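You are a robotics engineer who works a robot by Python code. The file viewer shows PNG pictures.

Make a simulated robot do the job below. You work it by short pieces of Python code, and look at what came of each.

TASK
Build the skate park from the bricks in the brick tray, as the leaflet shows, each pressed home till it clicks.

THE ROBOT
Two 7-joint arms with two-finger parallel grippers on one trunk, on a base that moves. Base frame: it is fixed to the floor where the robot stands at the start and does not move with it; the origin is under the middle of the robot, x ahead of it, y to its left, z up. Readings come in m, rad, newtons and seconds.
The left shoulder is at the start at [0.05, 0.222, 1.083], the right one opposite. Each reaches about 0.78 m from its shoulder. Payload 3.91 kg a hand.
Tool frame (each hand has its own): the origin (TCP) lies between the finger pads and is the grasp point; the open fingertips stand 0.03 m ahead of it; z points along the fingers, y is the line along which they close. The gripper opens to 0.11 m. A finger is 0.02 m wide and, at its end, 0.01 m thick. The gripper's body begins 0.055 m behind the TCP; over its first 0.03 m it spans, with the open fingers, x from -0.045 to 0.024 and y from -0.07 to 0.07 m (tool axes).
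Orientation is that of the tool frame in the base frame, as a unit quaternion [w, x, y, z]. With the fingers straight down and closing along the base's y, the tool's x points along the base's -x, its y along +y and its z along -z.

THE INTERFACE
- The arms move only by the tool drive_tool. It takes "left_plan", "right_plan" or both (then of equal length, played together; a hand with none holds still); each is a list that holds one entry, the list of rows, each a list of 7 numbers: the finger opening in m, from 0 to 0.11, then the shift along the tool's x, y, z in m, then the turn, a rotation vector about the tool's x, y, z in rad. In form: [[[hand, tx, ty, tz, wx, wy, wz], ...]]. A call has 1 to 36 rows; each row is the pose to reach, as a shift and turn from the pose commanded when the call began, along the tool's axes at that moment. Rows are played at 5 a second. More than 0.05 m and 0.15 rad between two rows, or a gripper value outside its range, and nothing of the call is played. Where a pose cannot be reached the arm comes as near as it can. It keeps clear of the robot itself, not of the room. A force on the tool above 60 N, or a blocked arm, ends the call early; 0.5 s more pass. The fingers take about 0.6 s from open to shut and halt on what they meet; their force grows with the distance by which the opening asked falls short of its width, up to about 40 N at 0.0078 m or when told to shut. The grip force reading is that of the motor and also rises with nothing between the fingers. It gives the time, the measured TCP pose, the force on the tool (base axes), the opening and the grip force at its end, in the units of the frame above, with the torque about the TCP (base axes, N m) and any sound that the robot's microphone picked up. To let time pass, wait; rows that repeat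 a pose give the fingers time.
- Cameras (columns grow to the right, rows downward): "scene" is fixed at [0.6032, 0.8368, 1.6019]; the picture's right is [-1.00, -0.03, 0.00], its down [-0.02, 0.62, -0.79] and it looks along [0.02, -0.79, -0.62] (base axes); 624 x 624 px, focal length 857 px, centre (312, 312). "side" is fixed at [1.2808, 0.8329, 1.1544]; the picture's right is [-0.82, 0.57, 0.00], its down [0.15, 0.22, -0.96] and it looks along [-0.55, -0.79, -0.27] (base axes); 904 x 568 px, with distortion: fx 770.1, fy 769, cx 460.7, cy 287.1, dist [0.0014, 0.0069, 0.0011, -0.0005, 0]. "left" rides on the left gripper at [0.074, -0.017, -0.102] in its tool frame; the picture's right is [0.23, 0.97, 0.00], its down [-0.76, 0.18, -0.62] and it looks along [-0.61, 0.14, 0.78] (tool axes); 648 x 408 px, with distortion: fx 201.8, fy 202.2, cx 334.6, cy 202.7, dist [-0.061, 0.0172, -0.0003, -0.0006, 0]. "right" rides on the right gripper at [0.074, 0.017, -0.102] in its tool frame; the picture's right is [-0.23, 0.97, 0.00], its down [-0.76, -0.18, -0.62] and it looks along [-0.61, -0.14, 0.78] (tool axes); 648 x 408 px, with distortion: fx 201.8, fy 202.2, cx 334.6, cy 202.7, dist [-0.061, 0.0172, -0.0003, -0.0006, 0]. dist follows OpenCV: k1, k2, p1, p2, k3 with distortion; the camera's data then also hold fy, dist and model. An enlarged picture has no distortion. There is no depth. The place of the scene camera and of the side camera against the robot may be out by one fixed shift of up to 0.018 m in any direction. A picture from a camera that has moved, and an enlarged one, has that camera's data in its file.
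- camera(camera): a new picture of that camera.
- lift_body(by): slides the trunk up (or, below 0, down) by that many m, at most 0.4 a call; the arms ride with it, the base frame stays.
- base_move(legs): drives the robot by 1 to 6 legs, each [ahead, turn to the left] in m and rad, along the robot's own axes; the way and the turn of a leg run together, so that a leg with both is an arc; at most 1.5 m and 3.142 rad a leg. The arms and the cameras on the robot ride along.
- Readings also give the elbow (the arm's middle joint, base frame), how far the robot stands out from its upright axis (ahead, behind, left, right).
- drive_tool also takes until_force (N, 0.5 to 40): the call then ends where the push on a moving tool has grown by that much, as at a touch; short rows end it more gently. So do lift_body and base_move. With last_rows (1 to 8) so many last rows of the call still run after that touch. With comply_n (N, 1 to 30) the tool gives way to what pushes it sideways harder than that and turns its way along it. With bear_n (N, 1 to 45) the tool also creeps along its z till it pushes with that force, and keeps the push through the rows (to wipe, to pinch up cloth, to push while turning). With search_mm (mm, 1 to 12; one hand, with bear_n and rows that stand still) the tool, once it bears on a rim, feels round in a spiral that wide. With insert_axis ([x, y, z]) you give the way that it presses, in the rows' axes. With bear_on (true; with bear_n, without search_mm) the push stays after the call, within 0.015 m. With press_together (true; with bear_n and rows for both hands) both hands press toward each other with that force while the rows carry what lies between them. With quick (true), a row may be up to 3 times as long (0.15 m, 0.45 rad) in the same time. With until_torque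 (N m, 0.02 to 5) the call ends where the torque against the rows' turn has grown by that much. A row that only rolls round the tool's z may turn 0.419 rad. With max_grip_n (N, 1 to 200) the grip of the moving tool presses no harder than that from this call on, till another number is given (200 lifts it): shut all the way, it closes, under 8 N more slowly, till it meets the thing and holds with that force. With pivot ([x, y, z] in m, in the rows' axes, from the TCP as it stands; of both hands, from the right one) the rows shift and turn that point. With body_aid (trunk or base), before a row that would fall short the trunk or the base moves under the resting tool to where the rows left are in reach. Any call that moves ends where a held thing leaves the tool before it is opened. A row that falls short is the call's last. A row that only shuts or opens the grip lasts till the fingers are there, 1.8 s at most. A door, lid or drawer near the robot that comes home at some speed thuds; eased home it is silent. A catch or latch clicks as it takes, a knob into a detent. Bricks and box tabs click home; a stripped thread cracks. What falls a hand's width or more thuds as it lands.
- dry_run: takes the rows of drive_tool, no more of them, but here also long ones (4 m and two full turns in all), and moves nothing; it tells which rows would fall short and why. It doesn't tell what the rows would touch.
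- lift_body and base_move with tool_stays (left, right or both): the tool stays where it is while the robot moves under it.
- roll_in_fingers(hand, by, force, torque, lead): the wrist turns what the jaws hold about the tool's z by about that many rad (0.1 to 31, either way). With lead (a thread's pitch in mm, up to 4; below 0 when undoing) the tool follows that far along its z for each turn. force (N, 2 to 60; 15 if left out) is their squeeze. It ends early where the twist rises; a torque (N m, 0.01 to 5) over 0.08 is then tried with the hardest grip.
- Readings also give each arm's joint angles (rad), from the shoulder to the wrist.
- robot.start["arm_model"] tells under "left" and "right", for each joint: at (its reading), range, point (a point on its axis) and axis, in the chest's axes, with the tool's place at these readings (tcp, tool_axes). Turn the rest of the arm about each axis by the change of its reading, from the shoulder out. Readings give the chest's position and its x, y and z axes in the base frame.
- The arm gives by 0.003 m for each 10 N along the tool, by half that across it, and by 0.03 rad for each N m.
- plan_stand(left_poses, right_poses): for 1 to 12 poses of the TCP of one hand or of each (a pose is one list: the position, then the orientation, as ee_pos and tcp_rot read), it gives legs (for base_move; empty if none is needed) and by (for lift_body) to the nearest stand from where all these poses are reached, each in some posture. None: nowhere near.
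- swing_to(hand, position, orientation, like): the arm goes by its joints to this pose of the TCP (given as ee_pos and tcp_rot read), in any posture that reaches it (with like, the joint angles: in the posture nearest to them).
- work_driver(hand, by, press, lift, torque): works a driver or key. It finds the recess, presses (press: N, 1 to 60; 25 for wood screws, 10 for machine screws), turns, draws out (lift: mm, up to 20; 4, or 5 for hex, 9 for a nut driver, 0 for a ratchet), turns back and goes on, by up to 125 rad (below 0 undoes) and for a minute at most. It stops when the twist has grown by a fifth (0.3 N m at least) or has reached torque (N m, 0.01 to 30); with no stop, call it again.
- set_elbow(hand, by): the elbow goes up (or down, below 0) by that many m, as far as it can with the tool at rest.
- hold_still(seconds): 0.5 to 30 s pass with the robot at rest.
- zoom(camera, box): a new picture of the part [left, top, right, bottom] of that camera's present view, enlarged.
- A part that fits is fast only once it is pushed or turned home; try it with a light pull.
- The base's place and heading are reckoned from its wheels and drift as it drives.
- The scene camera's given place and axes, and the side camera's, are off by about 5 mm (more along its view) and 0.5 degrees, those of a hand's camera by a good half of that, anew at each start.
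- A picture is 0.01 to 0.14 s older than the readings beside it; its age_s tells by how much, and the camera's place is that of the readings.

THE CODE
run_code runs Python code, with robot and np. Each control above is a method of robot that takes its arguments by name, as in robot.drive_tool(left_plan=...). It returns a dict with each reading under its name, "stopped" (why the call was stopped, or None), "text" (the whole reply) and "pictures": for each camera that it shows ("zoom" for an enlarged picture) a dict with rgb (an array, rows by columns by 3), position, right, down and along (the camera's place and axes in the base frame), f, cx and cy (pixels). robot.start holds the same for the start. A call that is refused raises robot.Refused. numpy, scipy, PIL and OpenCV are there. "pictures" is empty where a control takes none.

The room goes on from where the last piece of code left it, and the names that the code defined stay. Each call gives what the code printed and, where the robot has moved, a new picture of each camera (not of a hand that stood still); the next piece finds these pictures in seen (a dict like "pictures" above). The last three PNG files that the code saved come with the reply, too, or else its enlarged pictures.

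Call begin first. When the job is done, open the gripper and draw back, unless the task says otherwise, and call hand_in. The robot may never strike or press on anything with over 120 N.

Request:
begin()

```text
The code runs in /workdir/runs/start0.
t: 0.0
left_ee_pos: [0.4566, 0.092, 1.0601]
left_tcp_rot: [0.0, 0.0, 1.0, 0.0]
left_ft_force: [-0.1, -1.0, -0.3]
left_ft_torque: [0.0, -0.02, -0.01]
left_grip_width: 0.11
left_grasp_force: 0.0
left_joint angles: [1.698, 0.398, -1.187, 1.489, 1.663, -2.011, 1.134]
left_elbow: [0.3281, 0.3165, 1.1237]
right_ee_pos: [0.3479, -0.2045, 0.9881]
right_tcp_rot: [0.0, -0.001, 1.0, 0.001]
right_ft_force: [-0.2, 0.4, -0.2]
right_ft_torque: [0.03, -0.01, 0.0]
right_grip_width: 0.1098
right_grasp_force: 0.1
right_joint angles: [1.367, 0.895, -0.967, 2.152, -1.429, 2.011, -1.892]
right_elbow: [0.2486, -0.4448, 1.058]
trunk travel left (down, up): [-0.325, 0.157]
robot x, y, heading: [0.0012, 0.0015, 0.001]
stands out: [0.501, 0.293, 0.391, 0.513]
chest position: [0.0006, -0.0001, 1.0836]
chest axes: [[1.0, 0.0, 0.0], [0.0, 1.0, 0.0], [0.0, 0.0, 1.0]]
at 0 s; pictures: scene, right, left, side
```

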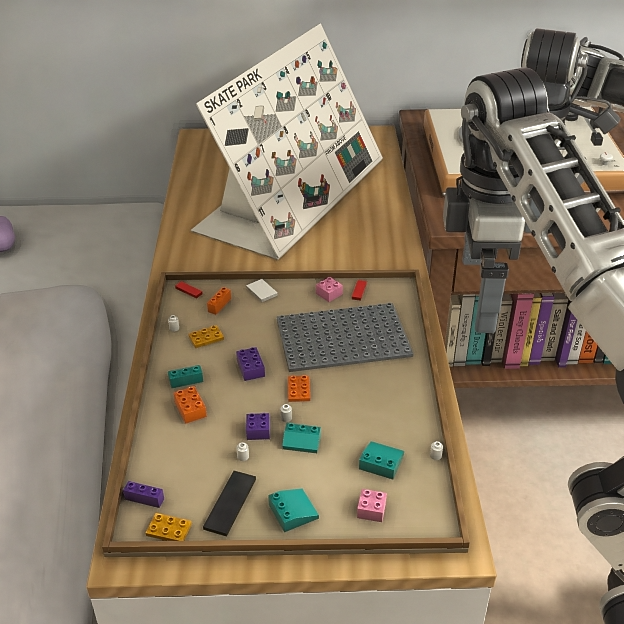

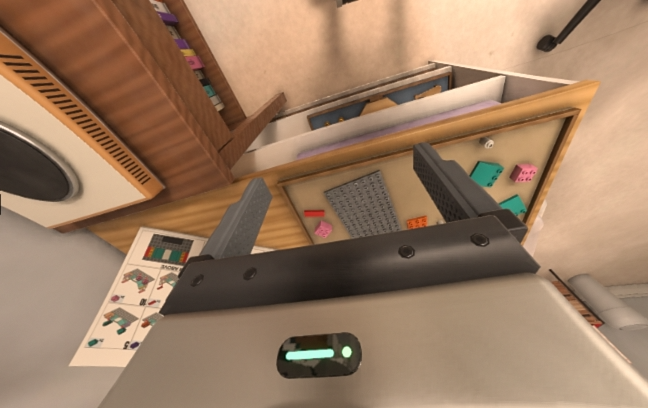

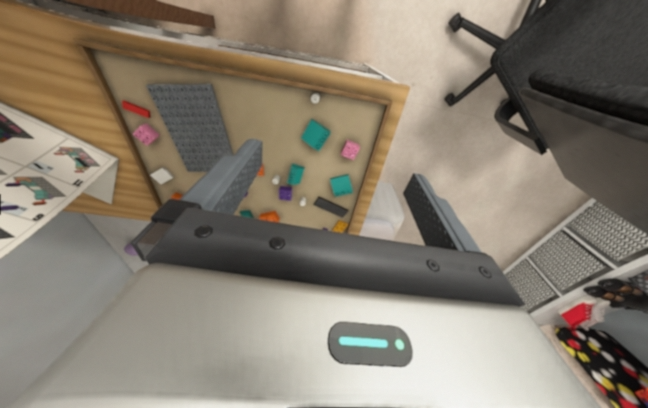

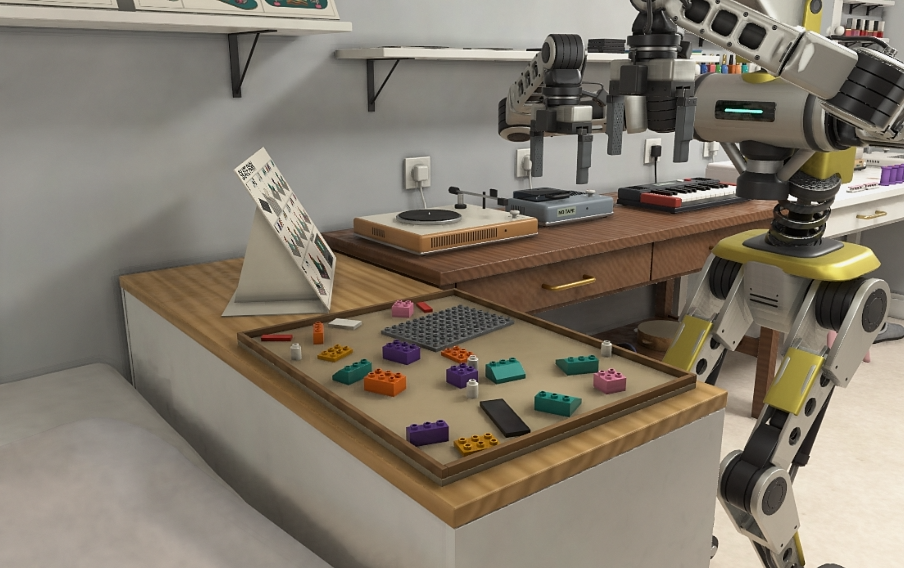

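```python
from PIL import Image
import cv2
print(robot.start.keys())
def save(p,name,scale=1):
    im=Image.fromarray(p['rgb'].astype(np.uint8))
    if scale!=1: im=im.resize((int(im.width*scale),int(im.height*scale)),Image.LANCZOS)
    im.save(name)
r=robot.zoom(camera='scene',box=[185,15,395,265])
z=r['pictures']['zoom']; print({k:(v if k!='rgb' else v.shape) for k,v in z.items()})
save(z,'a.png')
for k,p in robot.start['pictures'].items(): print(k,{k:(v if k!='rgb' else v.shape) for k,v in p.items()})
print(robot.start['arm_model'])
```

```text
dict_keys(['stopped', 'text', 't', 'left_ee_pos', 'left_tcp_rot', 'left_ft_force', 'left_ft_torque', 'left_grip_width', 'left_grasp_force', 'left_joint angles', 'left_elbow', 'right_ee_pos', 'right_tcp_rot', 'right_ft_force', 'right_ft_torque', 'right_grip_width', 'right_grasp_force', 'right_joint angles', 'right_elbow', 'trunk travel left (down, up)', 'robot x, y, heading', 'stands out', 'chest position', 'chest axes', 'pictures', 'arm_model'])
{'position': array([0.6032, 0.8368, 1.6019]), 'right': array([-0.9996, -0.0297,  0.    ]), 'down': array([-0.0184,  0.6186, -0.7855]), 'along': array([ 0.0233, -0.7852, -0.6188]), 'f': 2139.6, 'cx': 366.9, 'cy': 741.3, 'age_s': 0.053, 'rgb': (624, 624, 3)}
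scene {'position': array([0.6032, 0.8368, 1.6019]), 'right': array([-0.9996, -0.0297,  0.    ]), 'down': array([-0.0184,  0.6186, -0.7855]), 'along': array([ 0.0233, -0.7852, -0.6188]), 'f': 857.2, 'cx': 312.0, 'cy': 312.0, 'age_s': 0.053, 'rgb': (624, 624, 3)}
right {'position': array([ 0.2747, -0.186 ,  1.091 ]), 'right': array([ 2.261e-01,  9.741e-01, -9.000e-04]), 'down': array([ 0.7628, -0.1764,  0.6221]), 'along': array([ 0.6058, -0.1413, -0.7829]), 'f': 201.8, 'cx': 334.6, 'cy': 202.7, 'fy': 202.2, 'dist': array([-0.061 ,  0.0172, -0.0003, -0.0006,  0.    ]), 'model': 'radial', 'age_s': 0.029, 'rgb': (408, 648, 3)}
left {'position': array([0.3837, 0.0781, 1.1604]), 'right': array([-2.274e-01,  9.738e-01,  4.000e-04]), 'down': array([0.7616, 0.1775, 0.6233]), 'along': array([ 0.6069,  0.142 , -0.782 ]), 'f': 201.8, 'cx': 334.6, 'cy': 202.7, 'fy': 202.2, 'dist': array([-0.061 ,  0.0172, -0.0003, -0.0006,  0.    ]), 'model': 'radial', 'age_s': 0.041, 'rgb': (408, 648, 3)}
side {'position': array([1.2808, 0.8329, 1.1544]), 'right': array([-0.8221,  0.5693,  0.    ]), 'down': array([ 0.1511,  0.2182, -0.9641]), 'along': array([-0.5489, -0.7926, -0.2654]), 'f': 770.1, 'cx': 460.7, 'cy': 287.1, 'fy': 769.0, 'dist': array([ 0.0014,  0.0069,  0.0011, -0.0005,  0.    ]), 'model': 'radial', 'age_s': 0.05, 'rgb': (568, 904, 3)}
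{'left': {'at': [1.69873, 0.39776, -1.18735, 1.48877, 1.66278, -2.0101, 1.13464], 'range': [[-1.15192, 2.96706], [-0.40143, 2.56563], [-2.56563, 2.56563], [0.03491, 2.51327], [-2.86234, 2.86234], [-2.00713, 2.00713], [-3.00197, 3.00197]], 'point': [[0.05, 0.1578, 0.0], [0.05, 0.2222, 0.0], [0.1316, 0.2568, 0.0105], [0.3283, 0.3204, 0.0434], [0.3813, 0.254, 0.0842], [0.4561, 0.0933, 0.1675], [0.4561, 0.0933, 0.1125]], 'axis': [[0.0, -1.0, 0.0], [-0.1276, 0.0, 0.9918], [-0.9144, -0.3874, -0.1177], [0.2621, -0.3449, -0.9013], [-0.3824, 0.8204, -0.4252], [-0.9064, -0.4225, 0.0], [0.0001, -0.0001, 1.0]], 'slides': [False, False, False, False, False, False, False], 'tcp': [0.4561, 0.0933, -0.0225], 'tool_axes': [[-1.0, 0.0, 0.0001], [0.0, 1.0, 0.0001], [-0.0001, 0.0001, -1.0]]}, 'right': {'at': [1.36694, 0.89448, -0.96779, 2.15147, -1.42925, 2.00992, -1.89194], 'range': [[-1.15192, 2.96706], [-0.40143, 2.56563], [-2.56563, 2.56563], [0.03491, 2.51327], [-2.86234, 2.86234], [-2.00713, 2.00713], [-3.00197, 3.00197]], 'point': [[0.05, -0.1578, 0.0], [0.05, -0.2222, 0.0], [0.1047, -0.2919, -0.0113], [0.2473, -0.444, -0.0292], [0.292, -0.3723, 0.0125], [0.348, -0.2041, 0.0958], [0.348, -0.2041, 0.0408]], 'axis': [[0.0, -1.0, 0.0], [-0.2025, 0.0, -0.9793], [0.6129, -0.7799, -0.1267], [-0.2664, -0.355, 0.8961], [0.2857, 0.8589, 0.4251], [-0.9489, 0.3155, 0.0002], [-0.0002, 0.0001, -1.0]], 'slides': [False, False, False, False, False, False, False], 'tcp': [0.3479, -0.204, -0.0942], 'tool_axes': [[-1.0, -0.0002, 0.0002], [-0.0002, 1.0, 0.0001], [-0.0002, 0.0001, -1.0]]}}
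at 0 s; pictures: a.png
```

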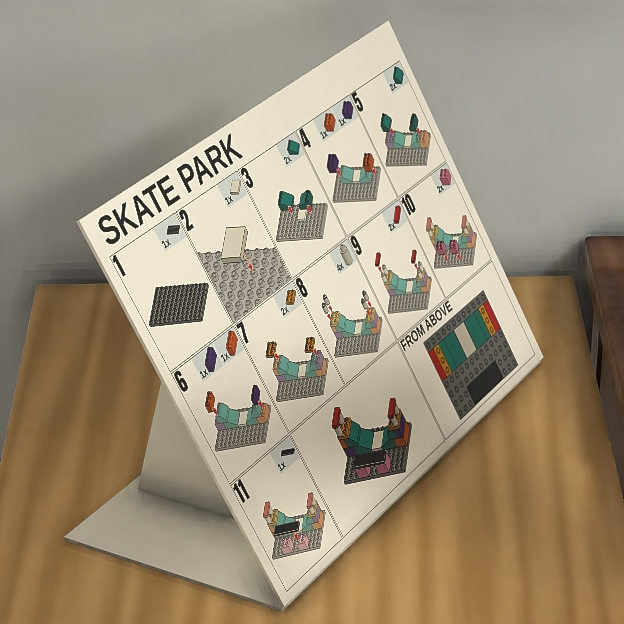

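```python
def ray(p,u,v):
    if 'dist' in p and p.get('dist') is not None:
        K=np.array([[p['f'],0,p['cx']],[0,p.get('fy',p['f']),p['cy']],[0,0,1]])
        xy=cv2.undistortPointsIter(np.array([[[u,v]]],float),K,np.array(p['dist']),None,None,(3,100,1e-9))[0,0]
    else:
        xy=[(u-p['cx'])/p['f'],(v-p['cy'])/p['f']]
    d=np.array(p['right'])*xy[0]+np.array(p['down'])*xy[1]+np.array(p['along'])
    return np.array(p['position']),d/np.linalg.norm(d)
def proj(p,X):
    X=np.asarray(X,float); d=X-np.array(p['position'])
    x=d@np.array(p['right']);y=d@np.array(p['down']);z=d@np.array(p['along'])
    x=x/z;y=y/z
    if 'dist' in p and p.get('dist') is not None:
        k1,k2,p1,p2,k3=p['dist'];r2=x*x+y*y
        s=1+k1*r2+k2*r2**2+k3*r2**3
        x,y=x*s+2*p1*x*y+p2*(r2+2*x*x),y*s+p1*(r2+2*y*y)+2*p2*x*y
    return np.stack([x*p['f']+p['cx'],y*p.get('fy',p['f'])+p['cy']],-1)
def onz(p,u,v,z):
    o,d=ray(p,u,v); return o+d*(z-o[2])/d[2]
def tri(obs):
    A=np.zeros((3,3));b=np.zeros(3)
    for p,u,v in obs:
        o,d=ray(p,u,v);M=np.eye(3)-np.outer(d,d);A+=M;b+=M@o
    X=np.linalg.solve(A,b)
    return X,[np.round(proj(p,X)-[u,v],1) for p,u,v in obs]
S=robot.start['pictures']['scene'];D=robot.start['pictures']['side']
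for n,a,b in [('TL',(195,104),(235,171)),('TR',(321,23),(264,147)),('BL',(279,259),(330,311)),('BR',(383,159),(335,256)),
 ('tray1',(103,548),(444,473)),('tray2',(469,545),(696,377)),('tray3',(419,271),(455,291)),('tray4',(162,272),(237,334)),
 ('pl1',(277,318),(381,333)),('pl2',(396,303),(463,304)),('pl3',(413,354),(514,321)),('pl4',(287,368),(433,350))]:
    print(n,tri([(S,*a),(D,*b)]))
zs=[]
for (cx,cy) in [(245,115),(305,70),(335,110),(290,130),(265,170),(340,165),(285,210),(315,190)]:
    zs.append(robot.zoom(camera='scene',box=[cx-52,cy-52,cx+52,cy+52])['pictures']['zoom'])
for i in range(3): save(zs[[0,1,3][i]],f'a{i}.png',1.5)
```

```text
TL (array([ 0.83821901, -0.49099404,  0.99308517]), [array([-0.6, -1.1]), array([0.7, 0.8])])
TR (array([ 0.63777636, -0.8766776 ,  0.99481574]), [array([-0.9, -1.6]), array([1. , 1.2])])
BL (array([ 0.70131346, -0.42527405,  0.73029759]), [array([-0.9, -1.7]), array([1.3, 1.3])])
BR (array([ 0.50424455, -0.80635859,  0.73327719]), [array([-1.6, -3.1]), array([2.1, 2.2])])
tray1 (array([0.87255409, 0.21197316, 0.74316456]), [array([ 0., -0.]), array([-0., -0.])])
tray2 (array([0.43397654, 0.19312555, 0.74458155]), [array([-0.6, -1.8]), array([1.3, 1. ])])
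tray3 (array([ 0.45494558, -0.37721547,  0.74175649]), [array([-0.4, -1. ]), array([0.6, 0.6])])
tray4 (array([ 0.89885272, -0.36050703,  0.74276737]), [array([-0.7, -1.3]), array([1. , 1.1])])
pl1 (array([ 0.69313305, -0.2473296 ,  0.7363383 ]), [array([-0.6, -1.3]), array([0.9, 1. ])])
pl2 (array([ 0.49982051, -0.28350121,  0.74460522]), [array([-0.8, -1.8]), array([1.2, 1.2])])
pl3 (array([ 0.47913737, -0.15928601,  0.74141872]), [array([-0.6, -1.5]), array([1. , 0.9])])
pl4 (array([ 0.66998252, -0.12316224,  0.73907726]), [array([-0.4, -1. ]), array([0.7, 0.7])])
at 0 s; pictures: a0.png, a1.png, a2.png
```

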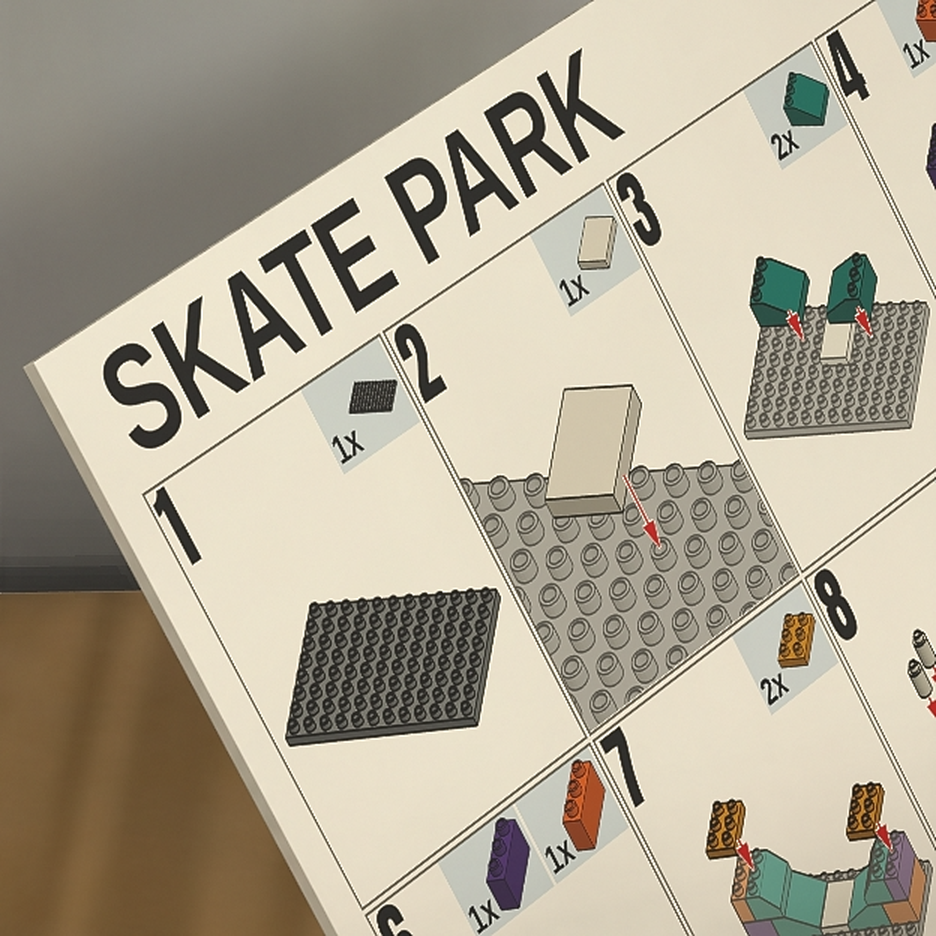

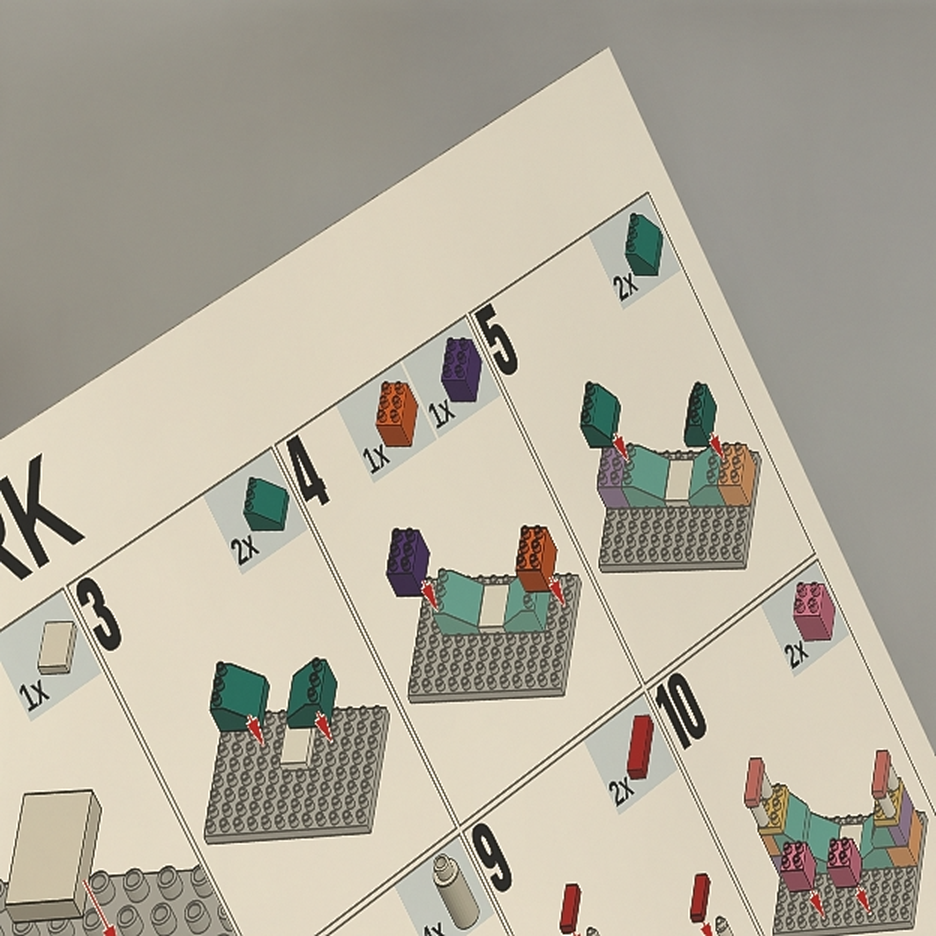

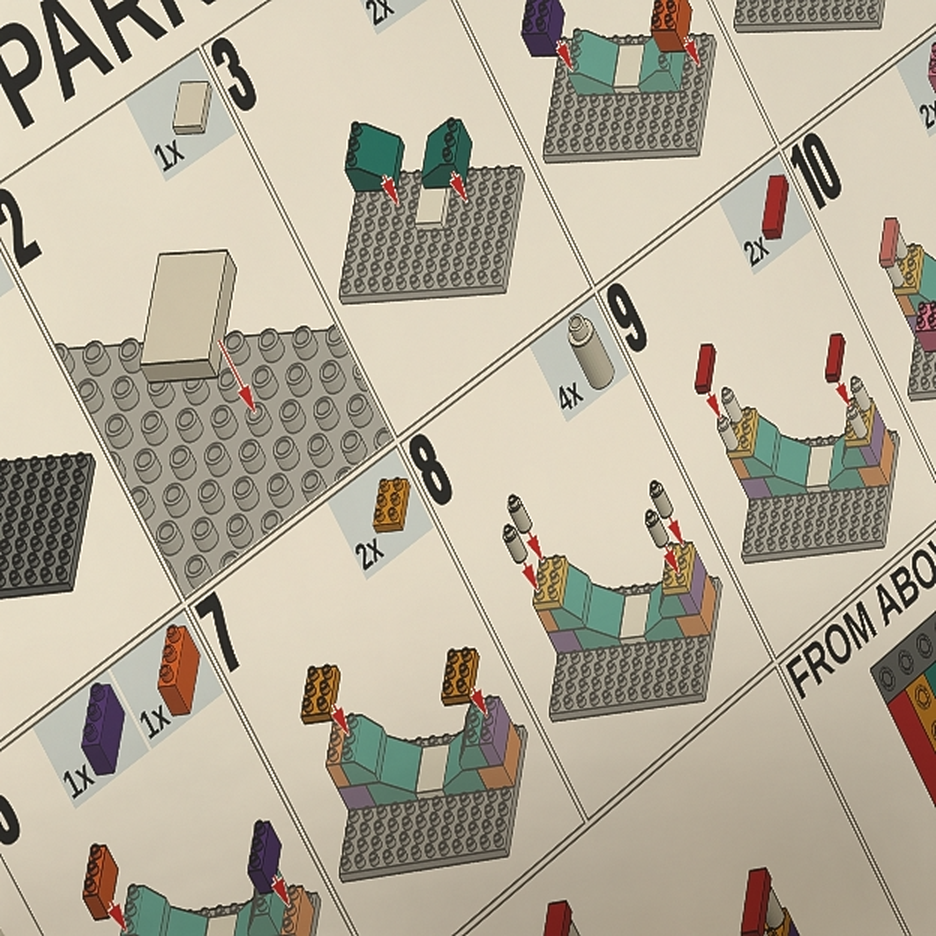

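```python
# homography from scene px (from first zoom corners) 
z0=z
def z2s(zp,u,v):
    o,d=ray(zp,u,v); return proj(S,o+d)
cs=[z2s(z0,*c) for c in [(82,219),(388,20),(543,356),(286,606)]]
print(cs)
W,H=2600,2100
Hm=cv2.getPerspectiveTransform(np.float32([[0,0],[W,0],[W,H],[0,H]]),np.float32(cs))
acc=np.zeros((H,W,3));wt=np.zeros((H,W))
for zp in zs:
    A=np.array([[zp['f']/S['f'],0,zp['cx']-S['cx']*zp['f']/S['f']],[0,zp['f']/S['f'],zp['cy']-S['cy']*zp['f']/S['f']],[0,0,1]])
    M=A@Hm
    im=cv2.warpPerspective(zp['rgb'].astype(np.float32),M,(W,H),flags=cv2.INTER_CUBIC|cv2.WARP_INVERSE_MAP)
    m=np.zeros((624,624),np.float32);m[4:-4,4:-4]=1
    m=cv2.distanceTransform(m.astype(np.uint8),cv2.DIST_L2,3)**4
    w=cv2.warpPerspective(m,M,(W,H),flags=cv2.INTER_LINEAR|cv2.WARP_INVERSE_MAP)
    acc+=im*w[...,None];wt+=w
leaf=np.clip(acc/(wt[...,None]+1e-9),0,255).astype(np.uint8)
Image.fromarray(leaf).resize((1300,1050),Image.LANCZOS).save('a.png')
Image.fromarray(leaf[1380:2050,550:2550]).save('b.png')
Image.fromarray(leaf[230:1450,50:1600]).save('c.png')
```

```text
[array([197.87221569, 102.67145479]), array([320.47356524,  22.95079788]), array([382.57918719, 157.56253988]), array([279.61031551, 257.71877234])]
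at 0 s; pictures: a.png, b.png, c.png
```

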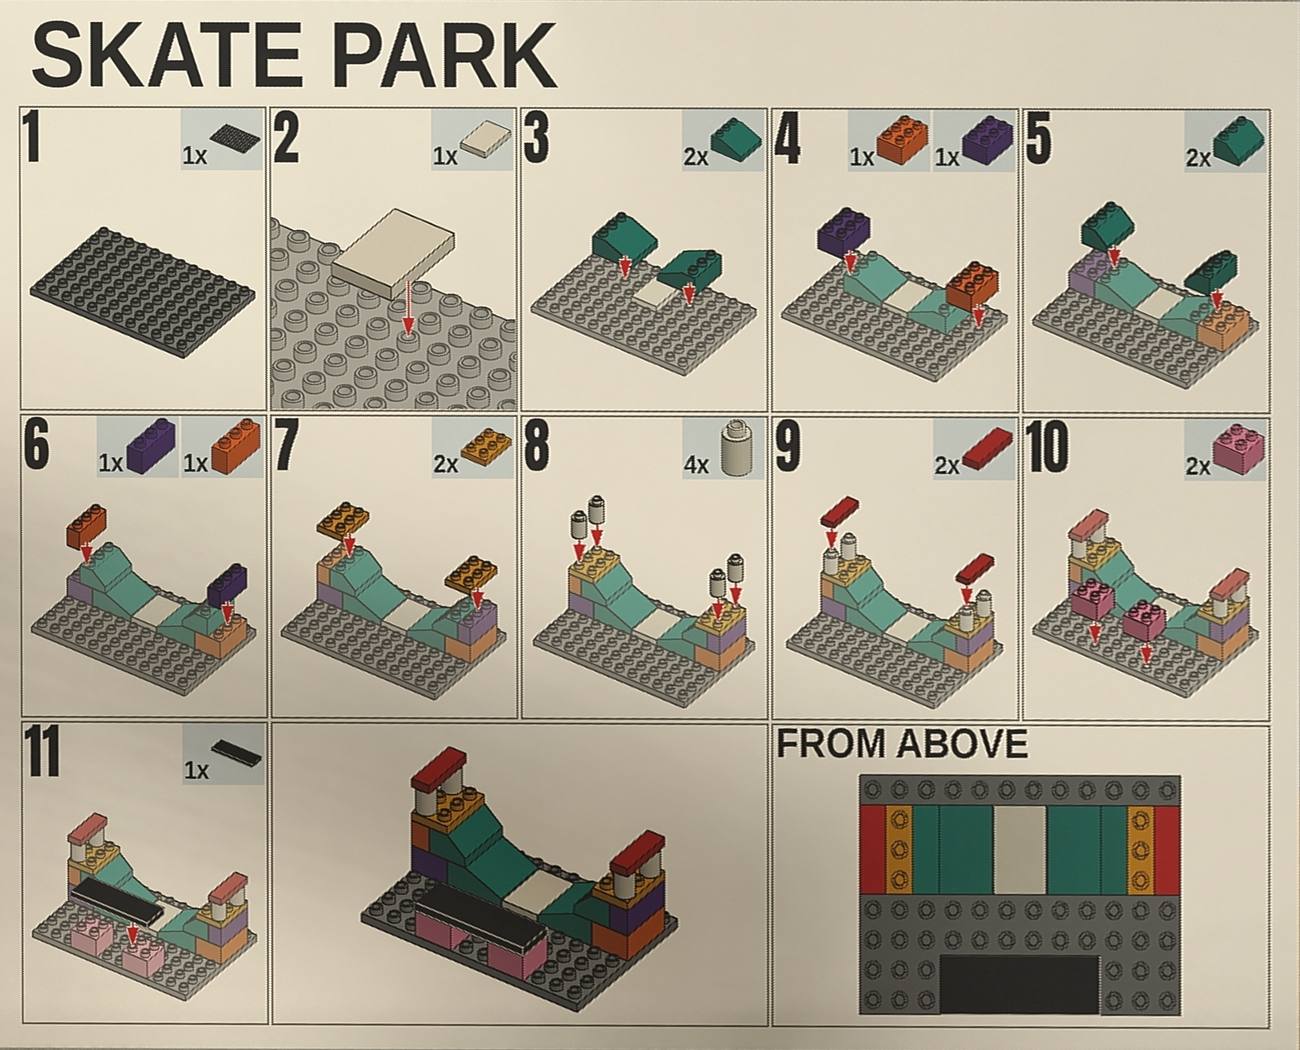

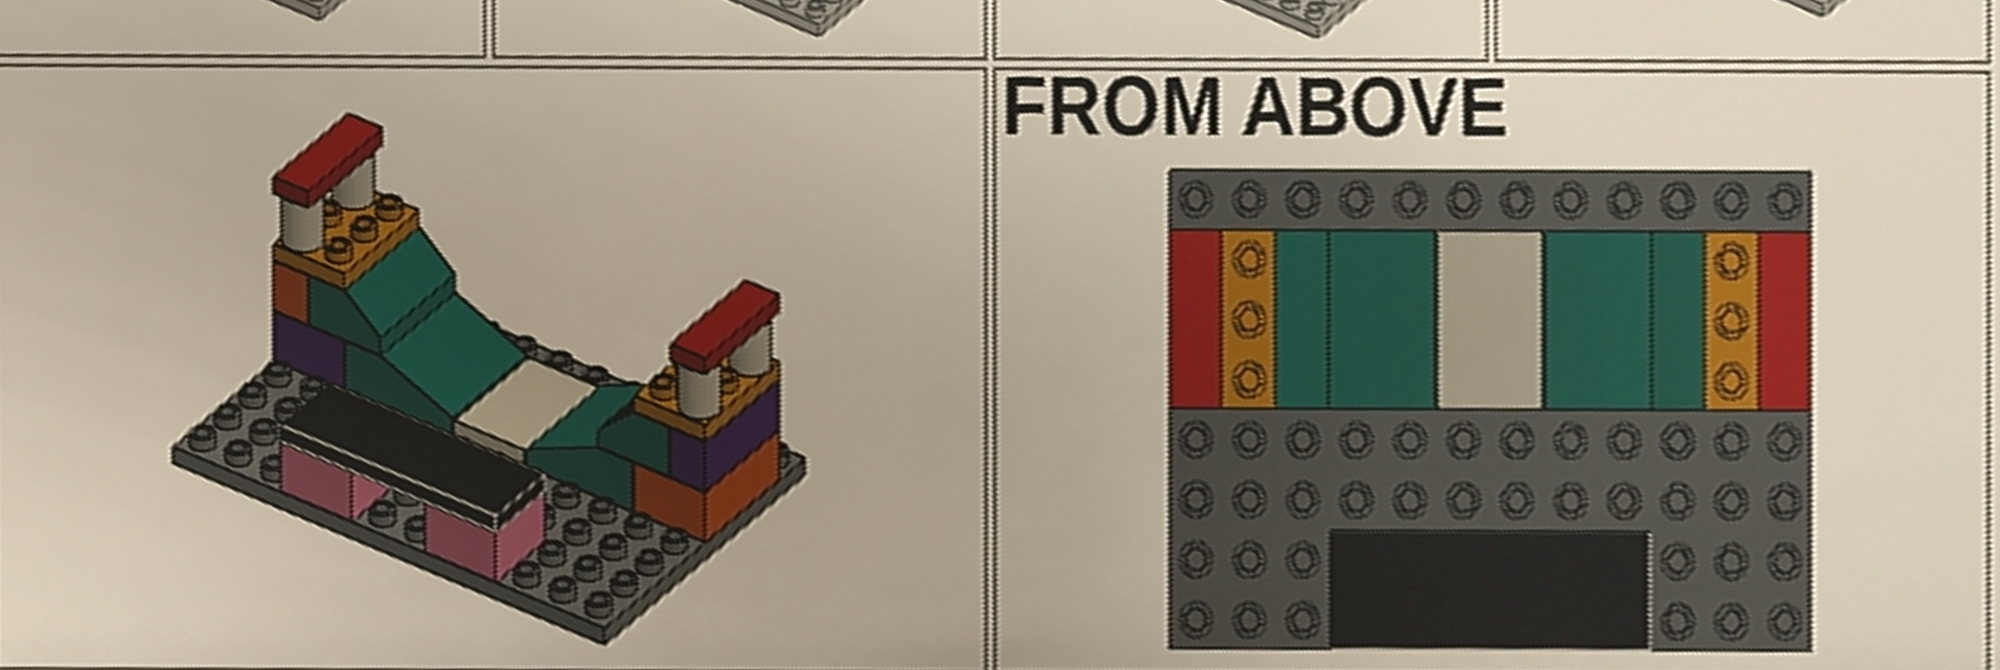

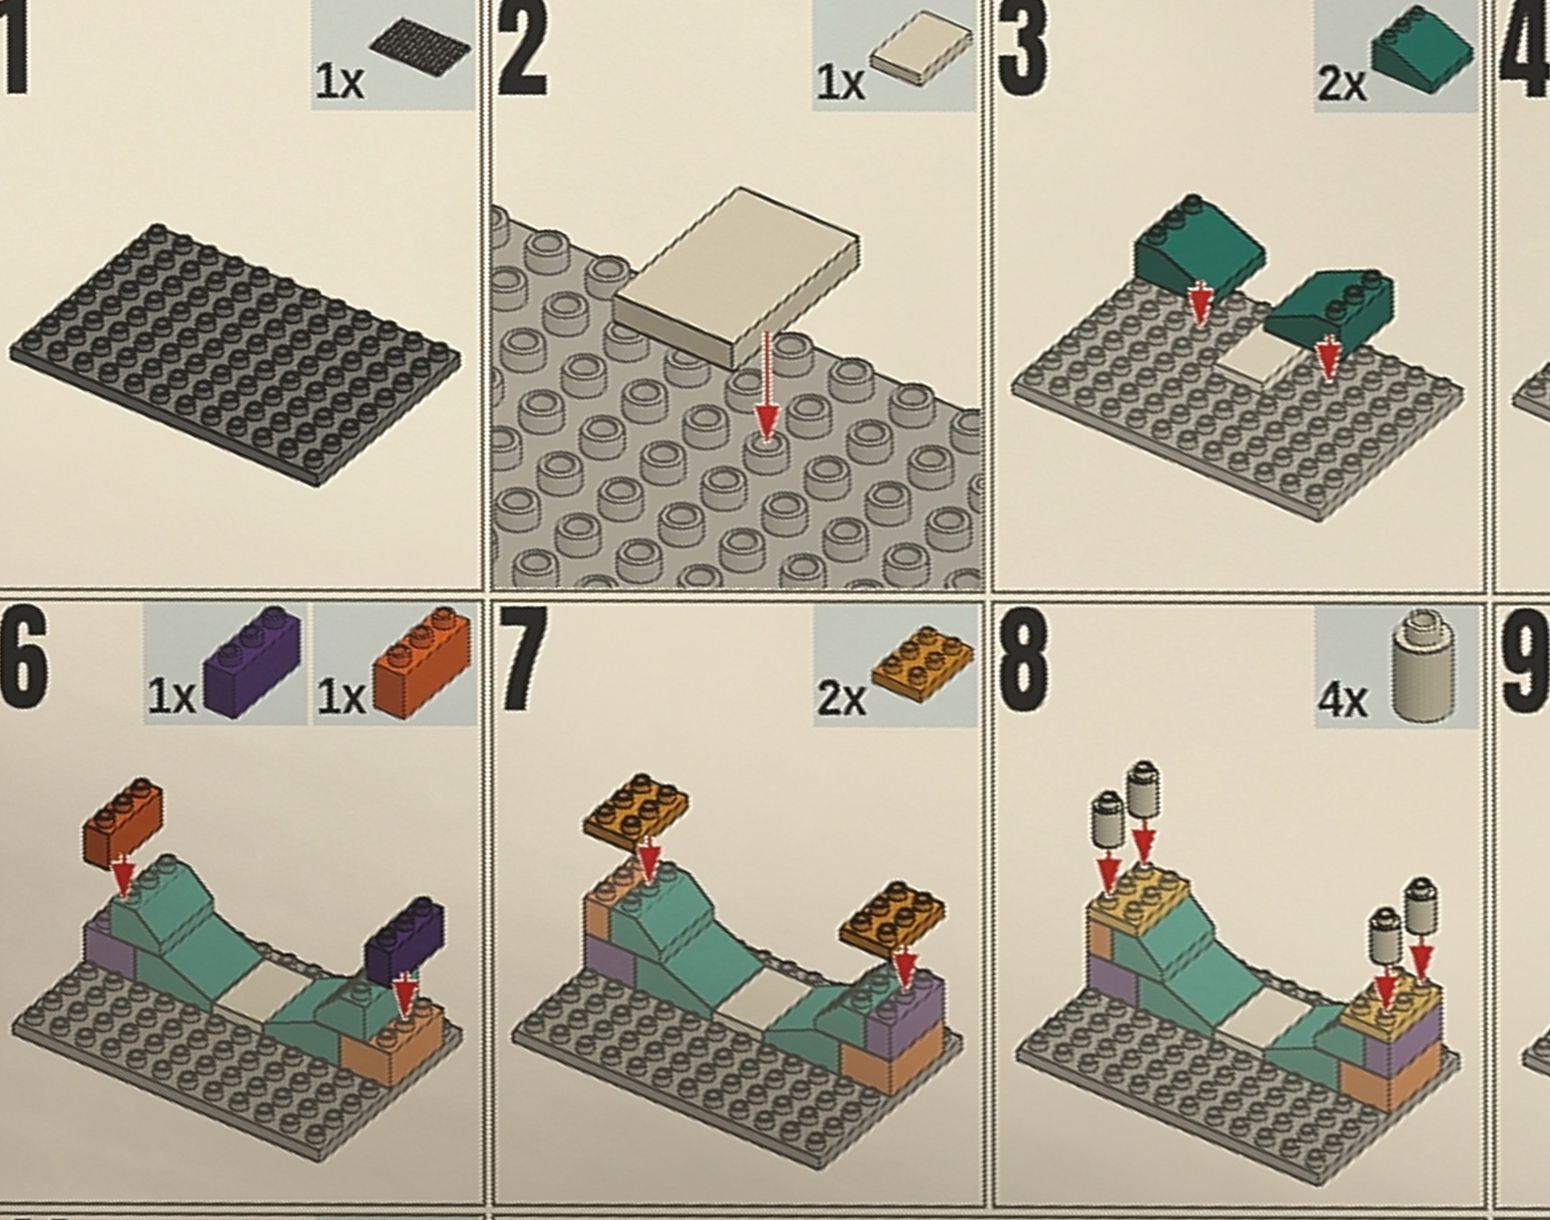

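```python
Image.fromarray(leaf[230:1450,1500:2560]).save('c.png')
za=robot.zoom(camera='scene',box=[140,255,440,455])['pictures']['zoom']
zb=robot.zoom(camera='scene',box=[100,370,460,560])['pictures']['zoom']
save(za,'a.png',1.8);save(zb,'b.png',1.8)
```

```text
at 0 s; pictures: c.png, a.png, b.png
```

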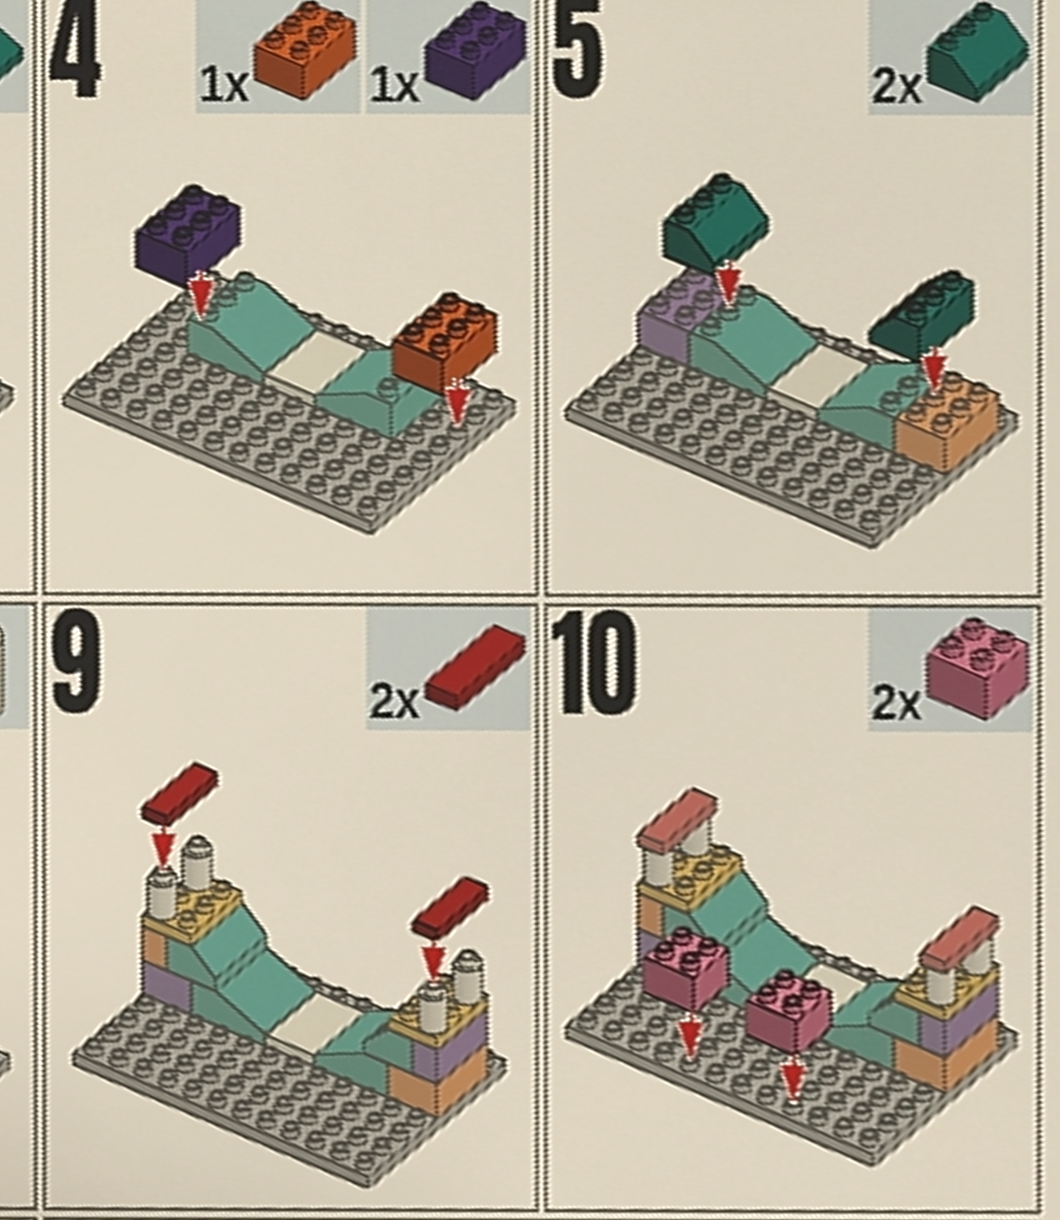

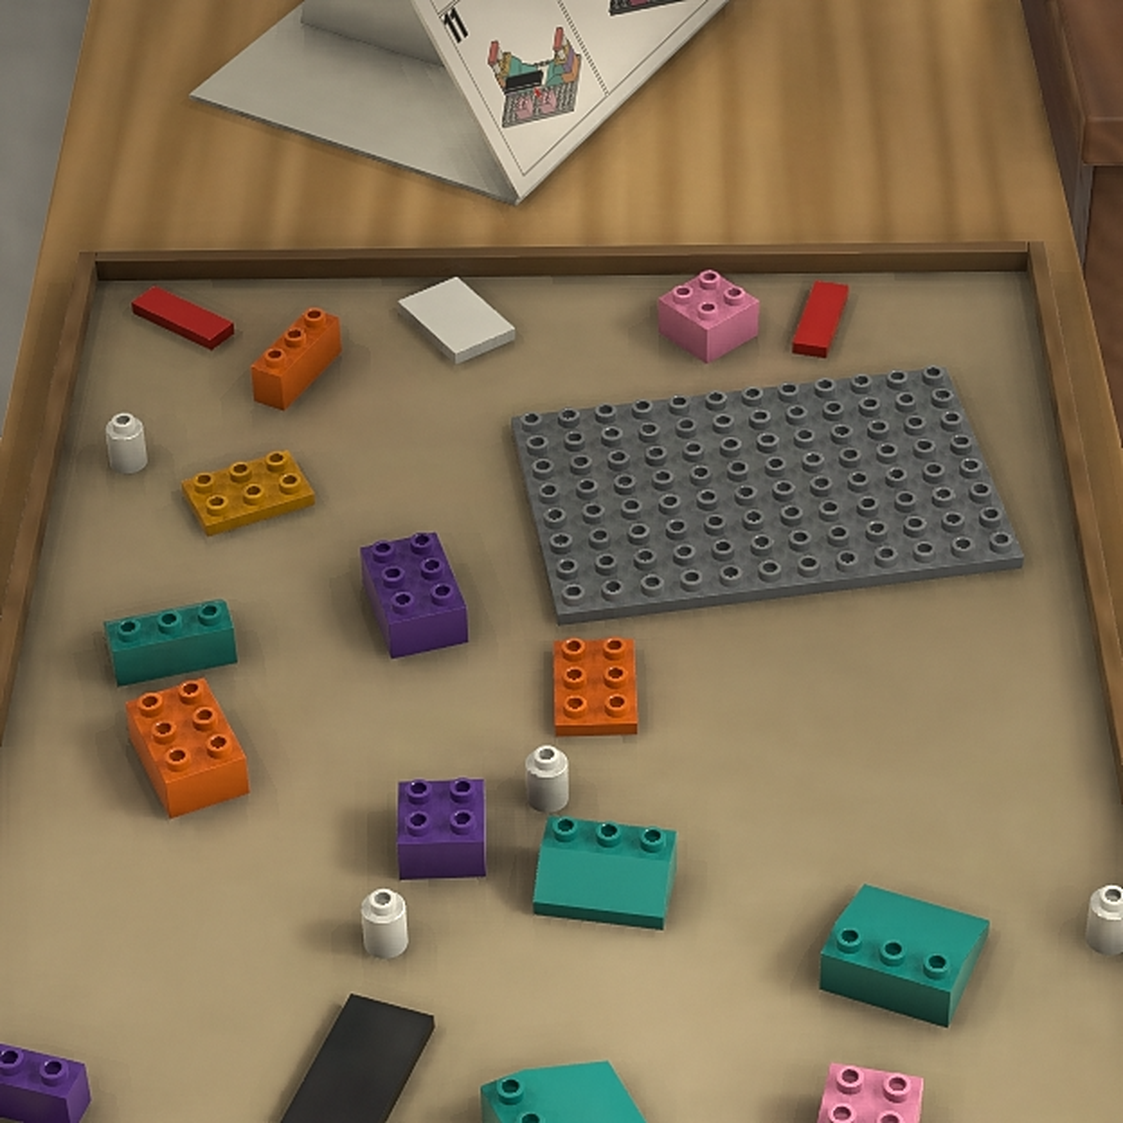

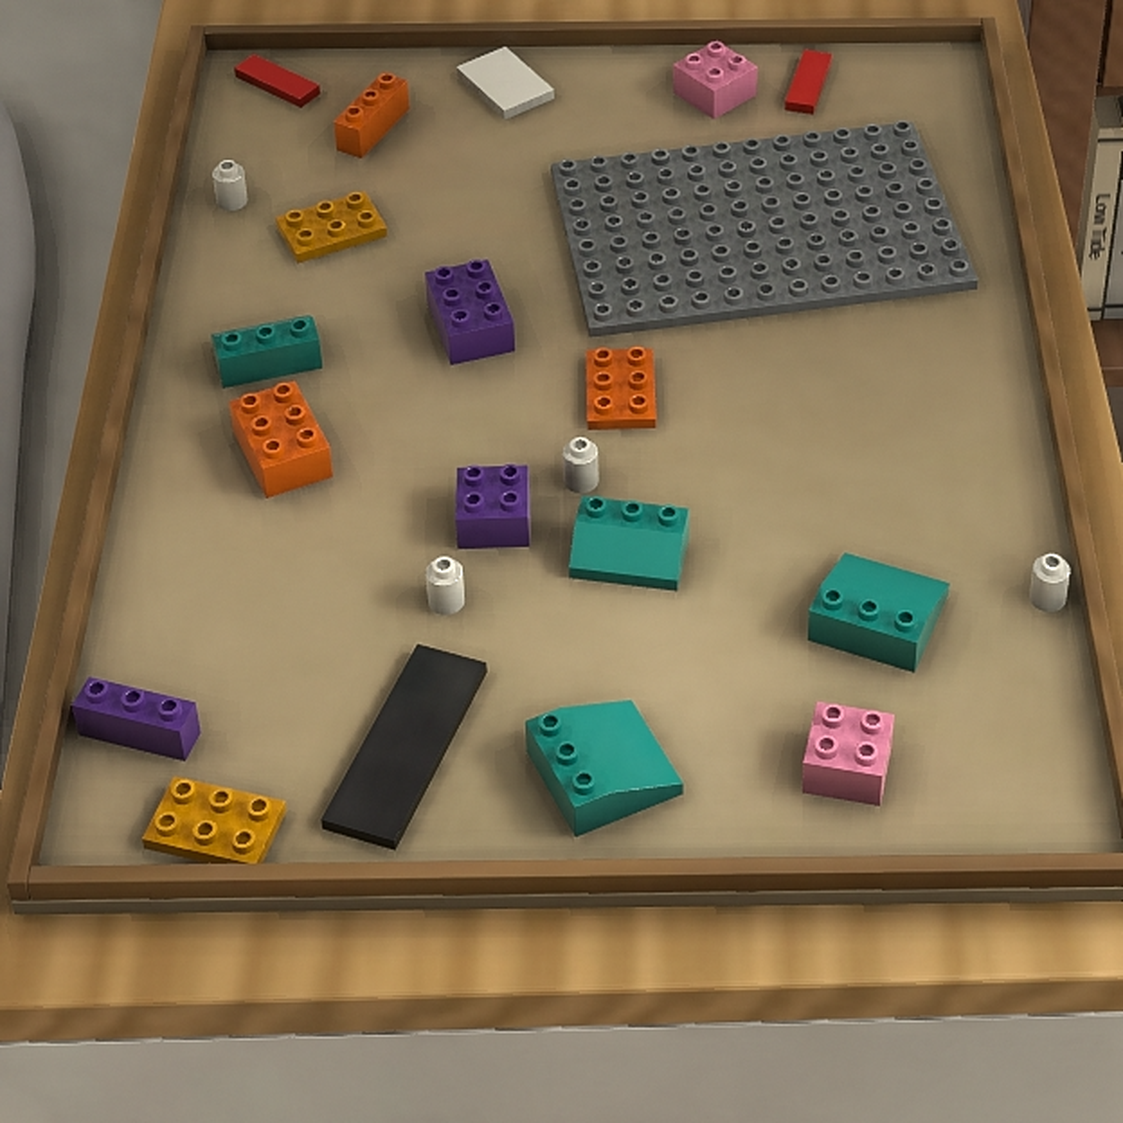

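```python
from scipy.spatial.transform import Rotation as Rot
def Rdown(yaw): # tool rotation: fingers down, yaw about base z
    return Rot.from_euler('z',yaw).as_matrix()@np.diag([-1.,1,-1])
def q_of(R):
    q=Rot.from_matrix(R).as_quat(); return [float(q[3]),float(q[0]),float(q[1]),float(q[2])]
def R_of(q): return Rot.from_quat([q[1],q[2],q[3],q[0]]).as_matrix()
px={'red1':(188,289,.006),'or13':(219,296,.02),'wtile':(262,289,.006),'pink1':(329,285,.02),'red2':(359,289,.006),'r1':(173,319,.02),'yel1':(207,334,.006),'pur23':(250,358,.02),'s2a':(185,373,.02),'or23':(190,399,.02),'orplate':(299,386,.006),'r2':(286,408,.02),'pur22':(258,421,.02),'s2b':(302,431,.02),'r3':(242,447,.02),'s3a':(382,455,.015),'r4':(437,446,.02),'pur13':(144,488,.02),'yel2':(169,525,.006),'black':(230,502,.006),'s3b':(293,506,.015),'pink2':(372,500,.02),'plate':(344,335,.006)}
for k,(u,v,h) in px.items():
    X=onz(S,u,v,0.732+h); 
    out=[]
    for arm in ['left','right']:
        r=robot.plan_stand(**{arm+'_poses':[[X[0],X[1],0.765]+q_of(Rdown(0))]})
        out.append(r['text'][:150].replace('\n',' '))
    print(k,np.round(X,3),out)
```

```text
red1 [ 0.847 -0.316  0.738] ['legs: [[0.0, -1.25], [0.2372, 0.0], [0.0, -0.321]] by: -0.1', 'legs: [[0.0, -1.25], [0.2372, 0.0], [0.0, 2.297]] by: -0.1']
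or13 [ 0.789 -0.28   0.752] ['legs: [[0.0, -1.25], [0.2372, 0.0], [0.0, 0.202]] by: -0.1', 'legs: [[0.0, -1.107], [0.1677, 0.0], [0.0, 2.154]] by: -0.1']
wtile [ 0.722 -0.32   0.738] ['legs: [[0.0, -1.25], [0.2372, 0.0], [0.0, 0.202]] by: -0.1', 'legs: [[0.0, -0.785], [0.1061, 0.0], [0.0, 1.833]] by: -0.1']
pink1 [ 0.609 -0.315  0.752] ['legs: [[0.0, -1.25], [0.2372, 0.0], [0.0, 0.726]] by: -0.1', 'legs: [[0.075, 0.0], [0.0, 0.262]] by: 0.0']
red2 [ 0.558 -0.324  0.738] ['legs: [[0.0, -1.107], [0.1677, 0.0], [0.0, 0.583]] by: -0.1', 'legs: [[0.075, 0.0]] by: 0.0']
r1 [ 0.855 -0.217  0.752] ['legs: None by: None', 'legs: None by: None']
yel1 [ 0.8   -0.198  0.738] ['legs: [[0.0, -1.25], [0.2372, 0.0], [0.0, 0.202]] by: -0.1', 'legs: [[0.0, -0.785], [0.1061, 0.0], [0.0, 1.833]] by: -0.1']
pur23 [ 0.725 -0.127  0.752] ['legs: [[0.0, -0.785], [0.1061, 0.0], [0.0, -0.262]] by: 0.0', 'legs: [[0.075, 0.0], [0.0, 1.047]] by: 0.0']
s2a [ 0.817 -0.091  0.752] ['legs: [[0.0, -1.107], [0.1677, 0.0], [0.0, 0.059]] by: -0.1', 'legs: [[0.075, 0.0], [0.0, 1.047]] by: -0.1']
or23 [ 0.802 -0.037  0.752] ['legs: [[0.0, -0.785], [0.1061, 0.0], [0.0, -0.262]] by: -0.1', 'legs: [[0.075, 0.0], [0.0, 1.047]] by: -0.1']
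orplate [ 0.65  -0.083  0.738] ['legs: [[0.0, -0.785], [0.1061, 0.0], [0.0, 0.262]] by: 0.0', 'legs: [[0.0, 0.785], [0.1061, 0.0], [0.0, -0.524]] by: -0.1']
r2 [ 0.665 -0.023  0.752] ['legs: [[0.0, -0.785], [0.1061, 0.0], [0.0, 0.262]] by: 0.0', 'legs: [[0.0, 0.785], [0.1061, 0.0], [0.0, -0.262]] by: 0.0']
pur22 [0.702 0.003 0.752] ['legs: [[0.0, -1.107], [0.1677, 0.0], [0.0, 0.583]] by: -0.1', 'legs: [[0.0, 1.107], [0.1677, 0.0], [0.0, -0.583]] by: -0.1']
s2b [0.641 0.021 0.752] ['legs: [[0.075, 0.0], [0.0, -0.524]] by: 0.0', 'legs: [[0.075, 0.0], [0.0, 0.524]] by: 0.0']
r3 [0.72  0.052 0.752] ['legs: [[0.075, 0.0], [0.0, -1.047]] by: 0.0', 'legs: [[0.075, 0.0], [0.0, 1.047]] by: 0.0']
s3a [0.533 0.056 0.747] ['legs: [[0.075, 0.0]] by: 0.0', 'legs: [[0.0, 0.785], [0.1061, 0.0], [0.0, -0.785]] by: 0.0']
r4 [0.46  0.043 0.752] ['legs: [] by: 0.0', 'legs: [[0.0, -1.571], [-0.075, 0.0], [0.0, 1.571]] by: 0.0']
pur13 [0.838 0.126 0.752] ['legs: [[0.075, 0.0], [0.0, -1.047]] by: -0.1', 'legs: [[0.0, 0.785], [1.1667, 0.0], [0.0, -0.785]] by: -0.1']
yel2 [0.8   0.172 0.738] ['legs: [[0.0, 0.785], [0.1061, 0.0], [0.0, -1.833]] by: -0.1', 'legs: [[0.0, 1.25], [0.2372, 0.0], [0.0, -0.202]] by: -0.1']
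black [0.728 0.134 0.738] ['legs: [[0.075, 0.0], [0.0, -1.047]] by: 0.0', 'legs: [[0.0, 0.785], [0.1061, 0.0], [0.0, 0.262]] by: 0.0']
s3b [0.648 0.145 0.747] ['legs: [[0.075, 0.0], [0.0, -0.262]] by: -0.1', 'legs: [[0.0, 1.107], [0.1677, 0.0], [0.0, -0.583]] by: 0.0']
pink2 [0.549 0.137 0.752] ['legs: [[0.075, 0.0]] by: 0.0', 'legs: [[0.0, 0.785], [0.1061, 0.0], [0.0, -0.524]] by: 0.0']
plate [ 0.584 -0.202  0.738] ['legs: [[0.0, -0.785], [0.1061, 0.0], [0.0, 0.262]] by: -0.1', 'legs: [[0.075, 0.0]] by: -0.1']
at 0 s; pictures: scene, side
```

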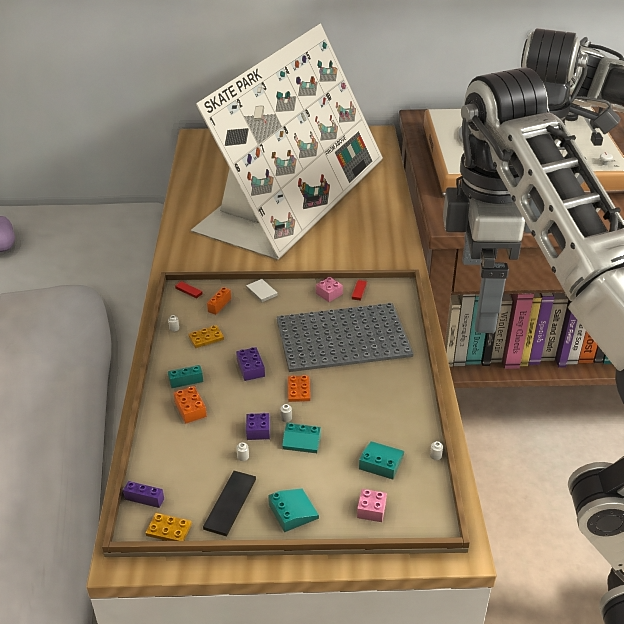

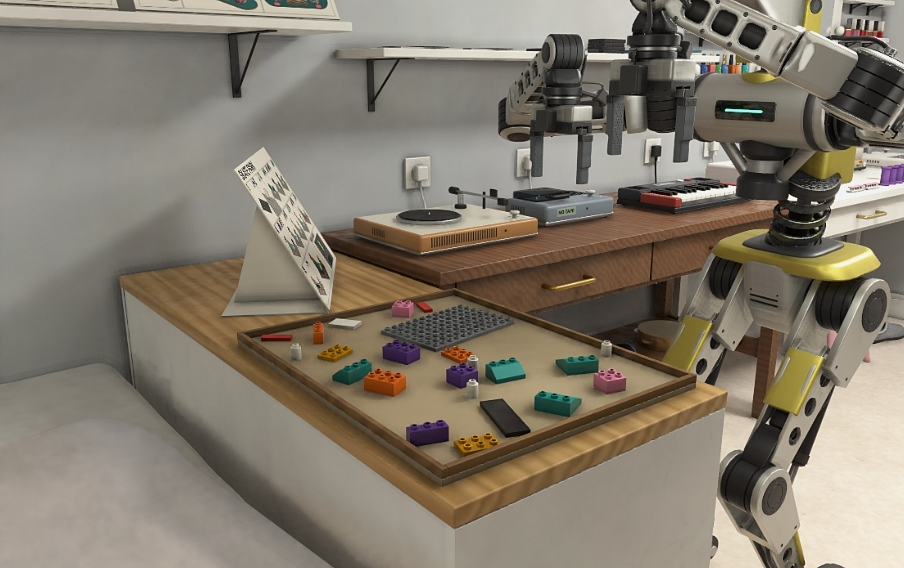

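```python
save(robot.zoom(camera='side',box=[560,200,904,568])['pictures']['zoom'],'a.png',1.2)
save(robot.zoom(camera='left',box=[100,0,500,200])['pictures']['zoom'],'b.png',1.5)
save(robot.zoom(camera='right',box=[200,0,600,200])['pictures']['zoom'],'c.png',1.5)
```

```text
at 0 s; pictures: a.png, b.png, c.png
```

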